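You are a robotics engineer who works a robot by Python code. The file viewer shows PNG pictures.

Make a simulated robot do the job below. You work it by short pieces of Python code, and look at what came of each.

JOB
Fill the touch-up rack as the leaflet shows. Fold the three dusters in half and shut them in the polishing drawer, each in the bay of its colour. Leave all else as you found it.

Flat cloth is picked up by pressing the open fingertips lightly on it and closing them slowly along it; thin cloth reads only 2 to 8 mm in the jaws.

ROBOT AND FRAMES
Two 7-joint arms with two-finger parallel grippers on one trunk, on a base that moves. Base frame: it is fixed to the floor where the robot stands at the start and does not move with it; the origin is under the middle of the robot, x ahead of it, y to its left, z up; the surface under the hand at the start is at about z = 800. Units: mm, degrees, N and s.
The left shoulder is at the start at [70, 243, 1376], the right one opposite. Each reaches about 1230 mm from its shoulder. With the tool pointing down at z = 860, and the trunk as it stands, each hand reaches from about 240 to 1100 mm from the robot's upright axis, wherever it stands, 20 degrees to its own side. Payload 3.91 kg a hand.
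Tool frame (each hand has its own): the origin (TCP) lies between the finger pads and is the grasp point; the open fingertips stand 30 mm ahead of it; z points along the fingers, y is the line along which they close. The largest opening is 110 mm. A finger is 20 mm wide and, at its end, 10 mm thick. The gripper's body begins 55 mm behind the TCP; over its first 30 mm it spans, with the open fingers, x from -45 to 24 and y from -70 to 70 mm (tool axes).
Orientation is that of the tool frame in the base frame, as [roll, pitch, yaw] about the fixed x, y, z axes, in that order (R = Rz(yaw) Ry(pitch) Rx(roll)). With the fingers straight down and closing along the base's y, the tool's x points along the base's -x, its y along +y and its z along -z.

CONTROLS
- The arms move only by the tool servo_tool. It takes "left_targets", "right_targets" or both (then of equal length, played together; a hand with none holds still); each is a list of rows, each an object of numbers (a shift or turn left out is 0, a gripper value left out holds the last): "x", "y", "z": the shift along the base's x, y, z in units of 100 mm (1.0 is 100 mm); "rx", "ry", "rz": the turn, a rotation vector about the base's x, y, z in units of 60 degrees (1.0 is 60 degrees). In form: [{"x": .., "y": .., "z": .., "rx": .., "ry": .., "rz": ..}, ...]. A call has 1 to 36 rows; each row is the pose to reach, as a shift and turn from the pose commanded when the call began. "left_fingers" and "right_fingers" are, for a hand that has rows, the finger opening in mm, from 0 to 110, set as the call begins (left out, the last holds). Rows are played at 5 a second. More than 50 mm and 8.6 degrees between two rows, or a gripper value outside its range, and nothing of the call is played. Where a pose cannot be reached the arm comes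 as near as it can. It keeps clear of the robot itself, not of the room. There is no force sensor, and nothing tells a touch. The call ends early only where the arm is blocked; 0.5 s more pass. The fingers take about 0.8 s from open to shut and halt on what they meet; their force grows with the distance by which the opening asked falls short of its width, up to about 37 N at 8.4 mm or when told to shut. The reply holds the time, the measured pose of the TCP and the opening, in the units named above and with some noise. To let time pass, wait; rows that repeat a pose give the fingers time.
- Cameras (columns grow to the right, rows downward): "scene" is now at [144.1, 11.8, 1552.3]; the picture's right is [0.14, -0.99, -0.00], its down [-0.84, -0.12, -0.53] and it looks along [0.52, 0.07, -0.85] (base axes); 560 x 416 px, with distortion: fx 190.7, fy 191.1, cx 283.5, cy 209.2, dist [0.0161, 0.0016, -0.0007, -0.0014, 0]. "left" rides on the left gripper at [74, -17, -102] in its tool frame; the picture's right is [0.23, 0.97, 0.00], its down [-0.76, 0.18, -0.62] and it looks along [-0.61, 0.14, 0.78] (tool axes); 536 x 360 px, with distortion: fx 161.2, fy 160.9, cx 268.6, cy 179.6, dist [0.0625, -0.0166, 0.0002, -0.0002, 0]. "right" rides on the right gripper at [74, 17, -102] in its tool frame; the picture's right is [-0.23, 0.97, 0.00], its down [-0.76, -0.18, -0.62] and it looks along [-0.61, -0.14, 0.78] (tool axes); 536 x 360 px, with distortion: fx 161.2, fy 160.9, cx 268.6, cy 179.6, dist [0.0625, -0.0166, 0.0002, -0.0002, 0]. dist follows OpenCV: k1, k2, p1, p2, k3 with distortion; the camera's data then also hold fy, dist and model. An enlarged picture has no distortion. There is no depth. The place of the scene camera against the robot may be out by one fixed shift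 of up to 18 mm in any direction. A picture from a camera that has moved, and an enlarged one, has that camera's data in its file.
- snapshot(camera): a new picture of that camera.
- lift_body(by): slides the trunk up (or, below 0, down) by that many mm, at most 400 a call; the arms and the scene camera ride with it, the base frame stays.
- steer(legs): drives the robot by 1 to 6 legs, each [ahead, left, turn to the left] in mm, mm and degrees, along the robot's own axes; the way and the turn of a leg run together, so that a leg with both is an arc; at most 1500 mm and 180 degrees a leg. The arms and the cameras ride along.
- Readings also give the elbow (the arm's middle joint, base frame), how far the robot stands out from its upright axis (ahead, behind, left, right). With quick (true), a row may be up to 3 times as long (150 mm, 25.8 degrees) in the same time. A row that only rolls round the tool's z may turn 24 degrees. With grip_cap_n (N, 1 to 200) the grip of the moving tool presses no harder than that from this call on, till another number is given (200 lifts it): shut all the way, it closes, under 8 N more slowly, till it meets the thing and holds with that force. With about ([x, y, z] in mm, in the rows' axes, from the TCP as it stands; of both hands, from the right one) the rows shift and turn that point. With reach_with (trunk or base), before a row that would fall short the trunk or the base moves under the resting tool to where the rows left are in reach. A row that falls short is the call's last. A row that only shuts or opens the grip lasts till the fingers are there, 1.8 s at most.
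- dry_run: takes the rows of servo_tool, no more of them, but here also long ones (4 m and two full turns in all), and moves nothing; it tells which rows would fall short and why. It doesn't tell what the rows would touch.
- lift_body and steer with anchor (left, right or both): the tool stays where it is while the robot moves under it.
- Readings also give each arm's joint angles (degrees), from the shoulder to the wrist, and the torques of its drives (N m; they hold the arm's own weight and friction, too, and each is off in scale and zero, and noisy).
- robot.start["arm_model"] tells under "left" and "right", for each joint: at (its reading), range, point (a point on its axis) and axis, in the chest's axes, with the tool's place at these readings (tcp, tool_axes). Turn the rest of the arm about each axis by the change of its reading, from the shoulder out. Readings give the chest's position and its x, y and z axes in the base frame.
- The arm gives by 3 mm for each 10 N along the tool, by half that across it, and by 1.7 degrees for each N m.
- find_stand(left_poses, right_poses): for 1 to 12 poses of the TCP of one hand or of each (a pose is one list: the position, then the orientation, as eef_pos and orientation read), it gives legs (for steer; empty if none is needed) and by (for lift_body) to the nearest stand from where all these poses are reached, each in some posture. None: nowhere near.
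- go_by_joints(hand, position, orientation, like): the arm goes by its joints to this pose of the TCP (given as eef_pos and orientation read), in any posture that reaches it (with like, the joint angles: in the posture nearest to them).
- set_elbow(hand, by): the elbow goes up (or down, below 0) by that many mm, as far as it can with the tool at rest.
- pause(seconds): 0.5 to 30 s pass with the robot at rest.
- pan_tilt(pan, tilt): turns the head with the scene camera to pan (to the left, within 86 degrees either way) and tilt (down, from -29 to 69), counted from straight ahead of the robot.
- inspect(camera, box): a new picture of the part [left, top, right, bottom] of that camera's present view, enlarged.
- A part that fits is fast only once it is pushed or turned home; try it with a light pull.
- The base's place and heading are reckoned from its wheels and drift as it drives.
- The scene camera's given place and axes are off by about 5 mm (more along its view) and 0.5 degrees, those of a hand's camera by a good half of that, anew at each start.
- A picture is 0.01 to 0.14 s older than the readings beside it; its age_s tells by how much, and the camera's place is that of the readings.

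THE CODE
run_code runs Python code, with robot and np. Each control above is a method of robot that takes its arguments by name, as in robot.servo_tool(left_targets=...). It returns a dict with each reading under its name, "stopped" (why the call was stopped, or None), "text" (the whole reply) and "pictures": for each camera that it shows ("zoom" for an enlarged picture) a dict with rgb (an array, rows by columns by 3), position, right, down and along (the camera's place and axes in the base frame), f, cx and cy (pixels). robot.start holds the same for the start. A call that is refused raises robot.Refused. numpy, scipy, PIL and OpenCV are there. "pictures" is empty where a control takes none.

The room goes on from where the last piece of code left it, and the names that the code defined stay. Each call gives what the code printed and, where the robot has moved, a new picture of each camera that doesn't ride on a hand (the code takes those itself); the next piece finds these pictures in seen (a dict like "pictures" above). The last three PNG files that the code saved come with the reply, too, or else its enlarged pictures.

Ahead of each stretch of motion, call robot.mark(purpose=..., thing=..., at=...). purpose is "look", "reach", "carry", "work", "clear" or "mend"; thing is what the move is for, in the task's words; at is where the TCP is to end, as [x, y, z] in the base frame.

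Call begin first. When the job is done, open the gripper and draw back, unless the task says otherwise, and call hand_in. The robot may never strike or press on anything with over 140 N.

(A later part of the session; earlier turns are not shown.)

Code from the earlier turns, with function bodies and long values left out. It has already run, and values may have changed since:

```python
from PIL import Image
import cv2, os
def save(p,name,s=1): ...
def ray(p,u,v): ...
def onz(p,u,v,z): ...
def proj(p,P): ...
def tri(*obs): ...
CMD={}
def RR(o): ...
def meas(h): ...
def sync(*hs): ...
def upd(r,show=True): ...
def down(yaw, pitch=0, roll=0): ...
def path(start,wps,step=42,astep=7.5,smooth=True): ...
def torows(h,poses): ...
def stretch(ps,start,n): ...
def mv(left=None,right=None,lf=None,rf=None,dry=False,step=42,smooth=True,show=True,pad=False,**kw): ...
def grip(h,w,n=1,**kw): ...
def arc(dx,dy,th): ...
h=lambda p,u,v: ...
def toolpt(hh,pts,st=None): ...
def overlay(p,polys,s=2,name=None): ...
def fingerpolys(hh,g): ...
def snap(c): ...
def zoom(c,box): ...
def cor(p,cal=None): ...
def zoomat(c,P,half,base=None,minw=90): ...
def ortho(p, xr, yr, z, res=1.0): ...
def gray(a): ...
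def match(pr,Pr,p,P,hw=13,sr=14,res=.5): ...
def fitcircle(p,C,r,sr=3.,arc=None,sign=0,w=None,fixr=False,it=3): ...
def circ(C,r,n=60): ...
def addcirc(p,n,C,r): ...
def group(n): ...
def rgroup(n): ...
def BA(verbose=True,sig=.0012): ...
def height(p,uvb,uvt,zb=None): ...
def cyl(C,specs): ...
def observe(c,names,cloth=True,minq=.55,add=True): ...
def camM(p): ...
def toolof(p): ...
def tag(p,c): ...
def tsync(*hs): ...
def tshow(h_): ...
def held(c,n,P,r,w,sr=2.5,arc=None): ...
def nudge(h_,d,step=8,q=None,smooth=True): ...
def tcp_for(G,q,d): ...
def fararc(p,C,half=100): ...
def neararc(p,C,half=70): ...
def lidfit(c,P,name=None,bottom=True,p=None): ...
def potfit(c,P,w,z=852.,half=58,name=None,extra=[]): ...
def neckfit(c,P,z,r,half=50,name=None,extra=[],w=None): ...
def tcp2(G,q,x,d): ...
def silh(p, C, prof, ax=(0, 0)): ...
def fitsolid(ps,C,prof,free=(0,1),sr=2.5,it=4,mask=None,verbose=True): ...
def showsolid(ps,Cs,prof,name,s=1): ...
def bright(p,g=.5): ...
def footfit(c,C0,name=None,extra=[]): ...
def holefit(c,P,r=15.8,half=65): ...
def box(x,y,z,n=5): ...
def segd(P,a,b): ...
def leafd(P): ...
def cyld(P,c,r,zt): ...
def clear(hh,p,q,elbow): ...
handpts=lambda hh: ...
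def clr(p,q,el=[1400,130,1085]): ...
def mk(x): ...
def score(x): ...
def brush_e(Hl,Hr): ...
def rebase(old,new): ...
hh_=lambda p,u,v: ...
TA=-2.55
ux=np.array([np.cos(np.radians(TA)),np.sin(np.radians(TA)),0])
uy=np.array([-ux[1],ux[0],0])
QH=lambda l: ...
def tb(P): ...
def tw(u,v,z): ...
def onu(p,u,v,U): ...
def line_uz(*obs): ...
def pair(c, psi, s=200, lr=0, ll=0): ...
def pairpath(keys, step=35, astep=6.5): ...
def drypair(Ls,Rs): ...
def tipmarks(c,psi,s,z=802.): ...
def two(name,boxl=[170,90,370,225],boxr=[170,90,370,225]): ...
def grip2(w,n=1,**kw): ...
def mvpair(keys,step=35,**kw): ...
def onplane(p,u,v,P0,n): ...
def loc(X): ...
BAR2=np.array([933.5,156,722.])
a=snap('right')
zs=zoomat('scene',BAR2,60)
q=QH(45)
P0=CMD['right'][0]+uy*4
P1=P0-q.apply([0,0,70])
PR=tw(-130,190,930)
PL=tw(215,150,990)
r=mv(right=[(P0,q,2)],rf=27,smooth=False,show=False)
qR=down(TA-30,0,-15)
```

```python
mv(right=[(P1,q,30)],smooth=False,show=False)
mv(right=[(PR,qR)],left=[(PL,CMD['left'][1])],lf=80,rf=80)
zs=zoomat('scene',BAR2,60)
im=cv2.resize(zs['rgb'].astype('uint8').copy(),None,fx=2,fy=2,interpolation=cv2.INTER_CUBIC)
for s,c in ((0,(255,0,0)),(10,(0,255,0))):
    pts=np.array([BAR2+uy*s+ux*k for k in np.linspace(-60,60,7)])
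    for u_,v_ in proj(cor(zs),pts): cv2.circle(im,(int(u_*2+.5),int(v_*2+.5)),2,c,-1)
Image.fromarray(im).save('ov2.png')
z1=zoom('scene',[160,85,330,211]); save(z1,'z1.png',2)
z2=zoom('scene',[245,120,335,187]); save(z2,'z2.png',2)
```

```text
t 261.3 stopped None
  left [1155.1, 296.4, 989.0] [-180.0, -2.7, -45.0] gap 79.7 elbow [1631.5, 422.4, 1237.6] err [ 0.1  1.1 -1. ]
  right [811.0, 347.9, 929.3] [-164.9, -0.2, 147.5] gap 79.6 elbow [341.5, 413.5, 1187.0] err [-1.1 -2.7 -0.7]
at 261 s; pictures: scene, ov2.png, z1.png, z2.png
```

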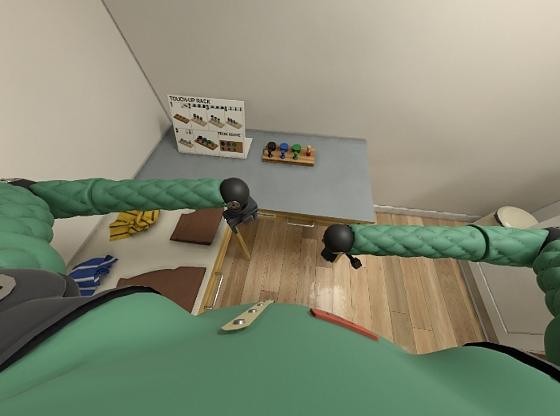

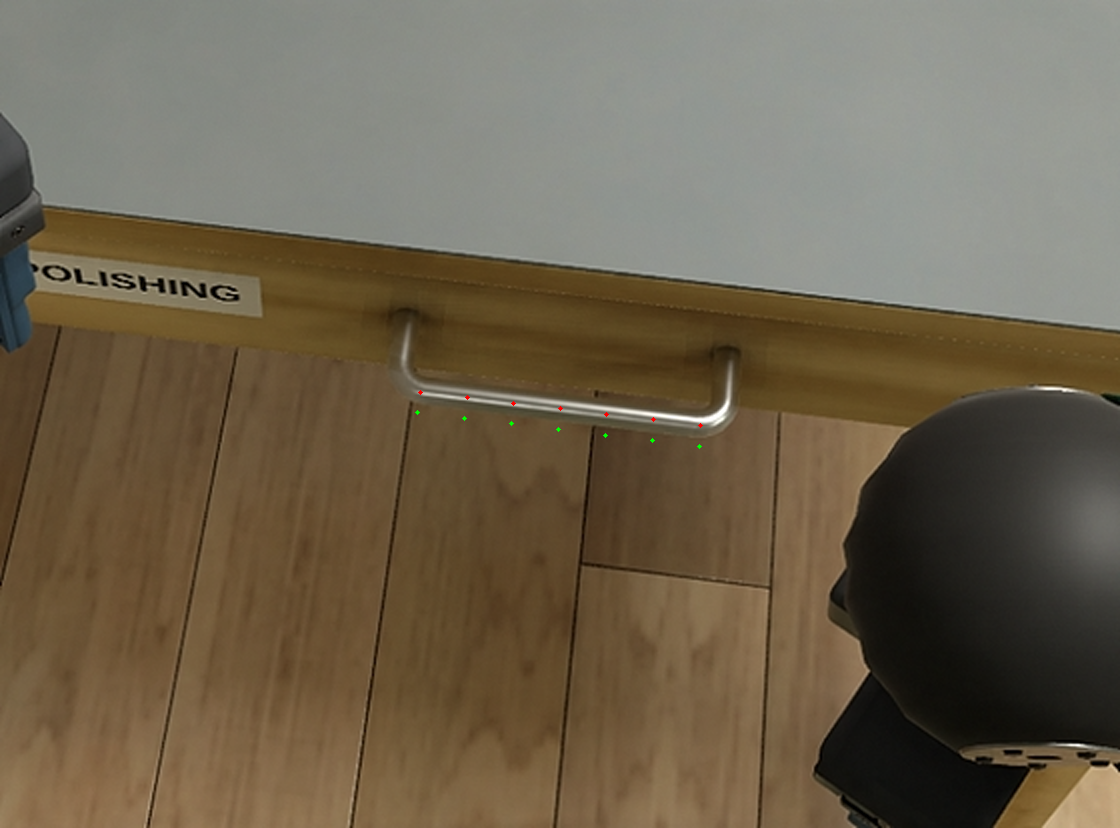

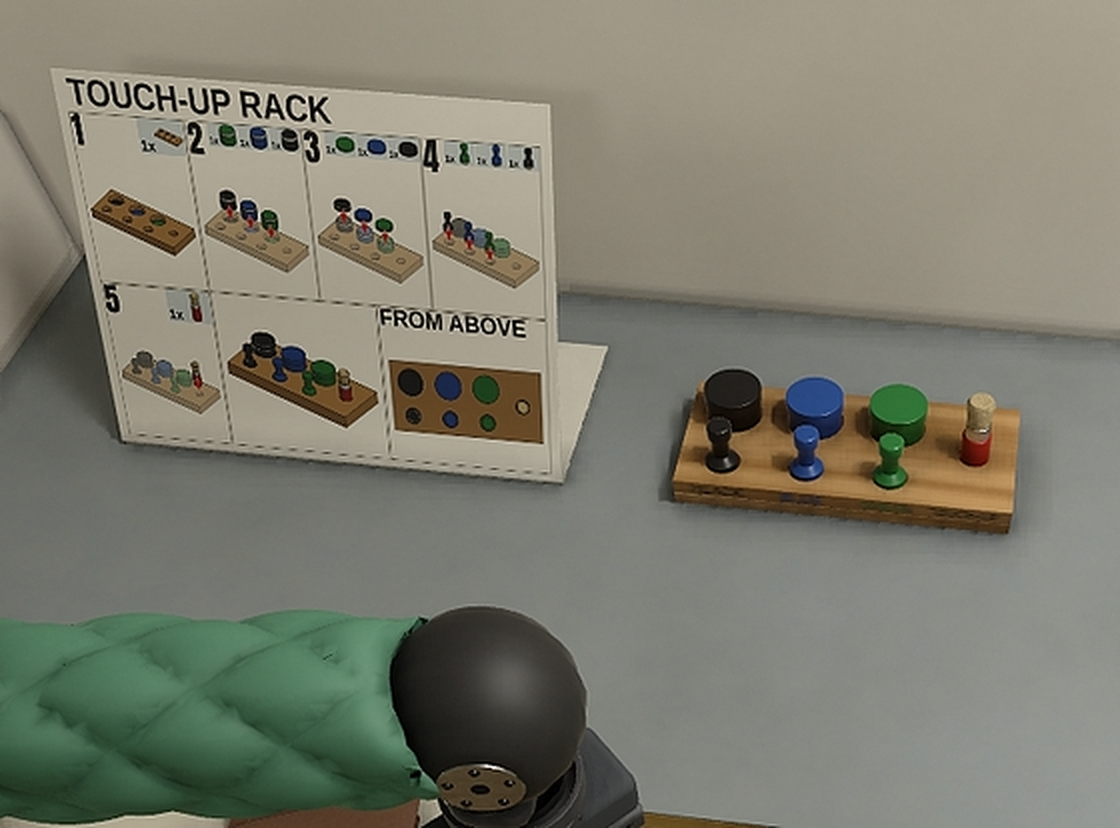

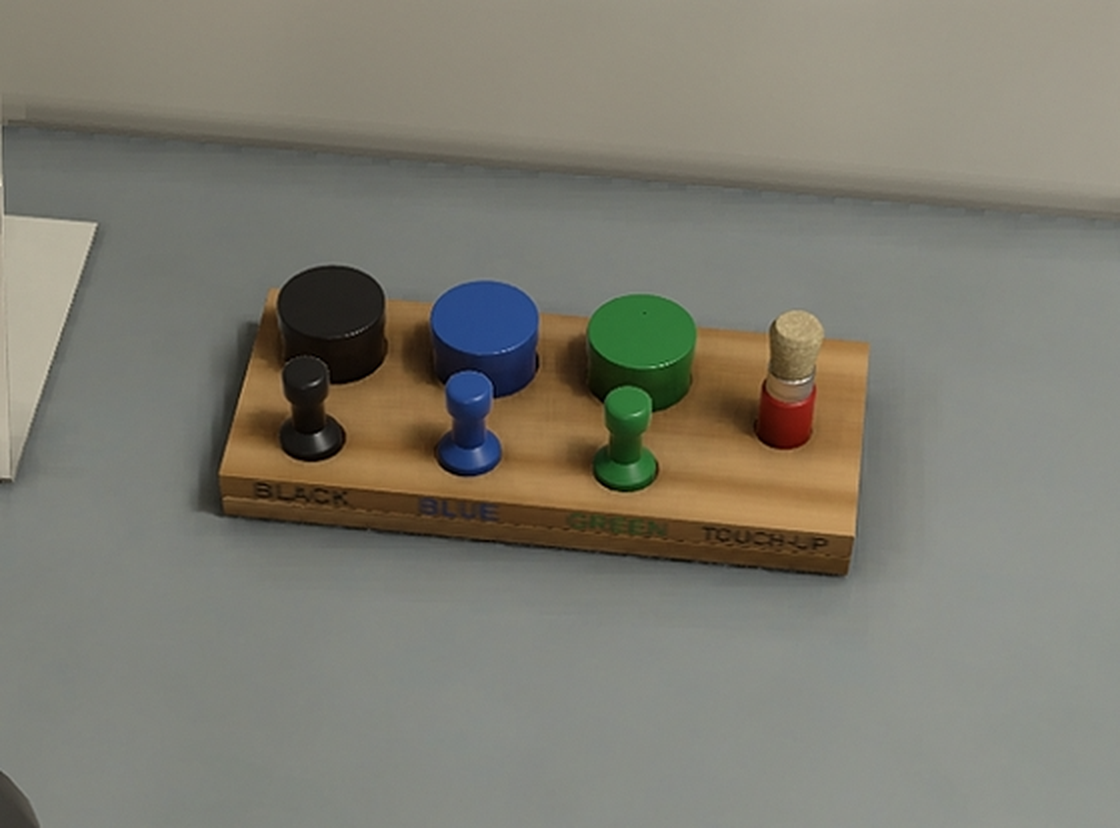

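Request:
hand_in()

```text
Handed in.
```

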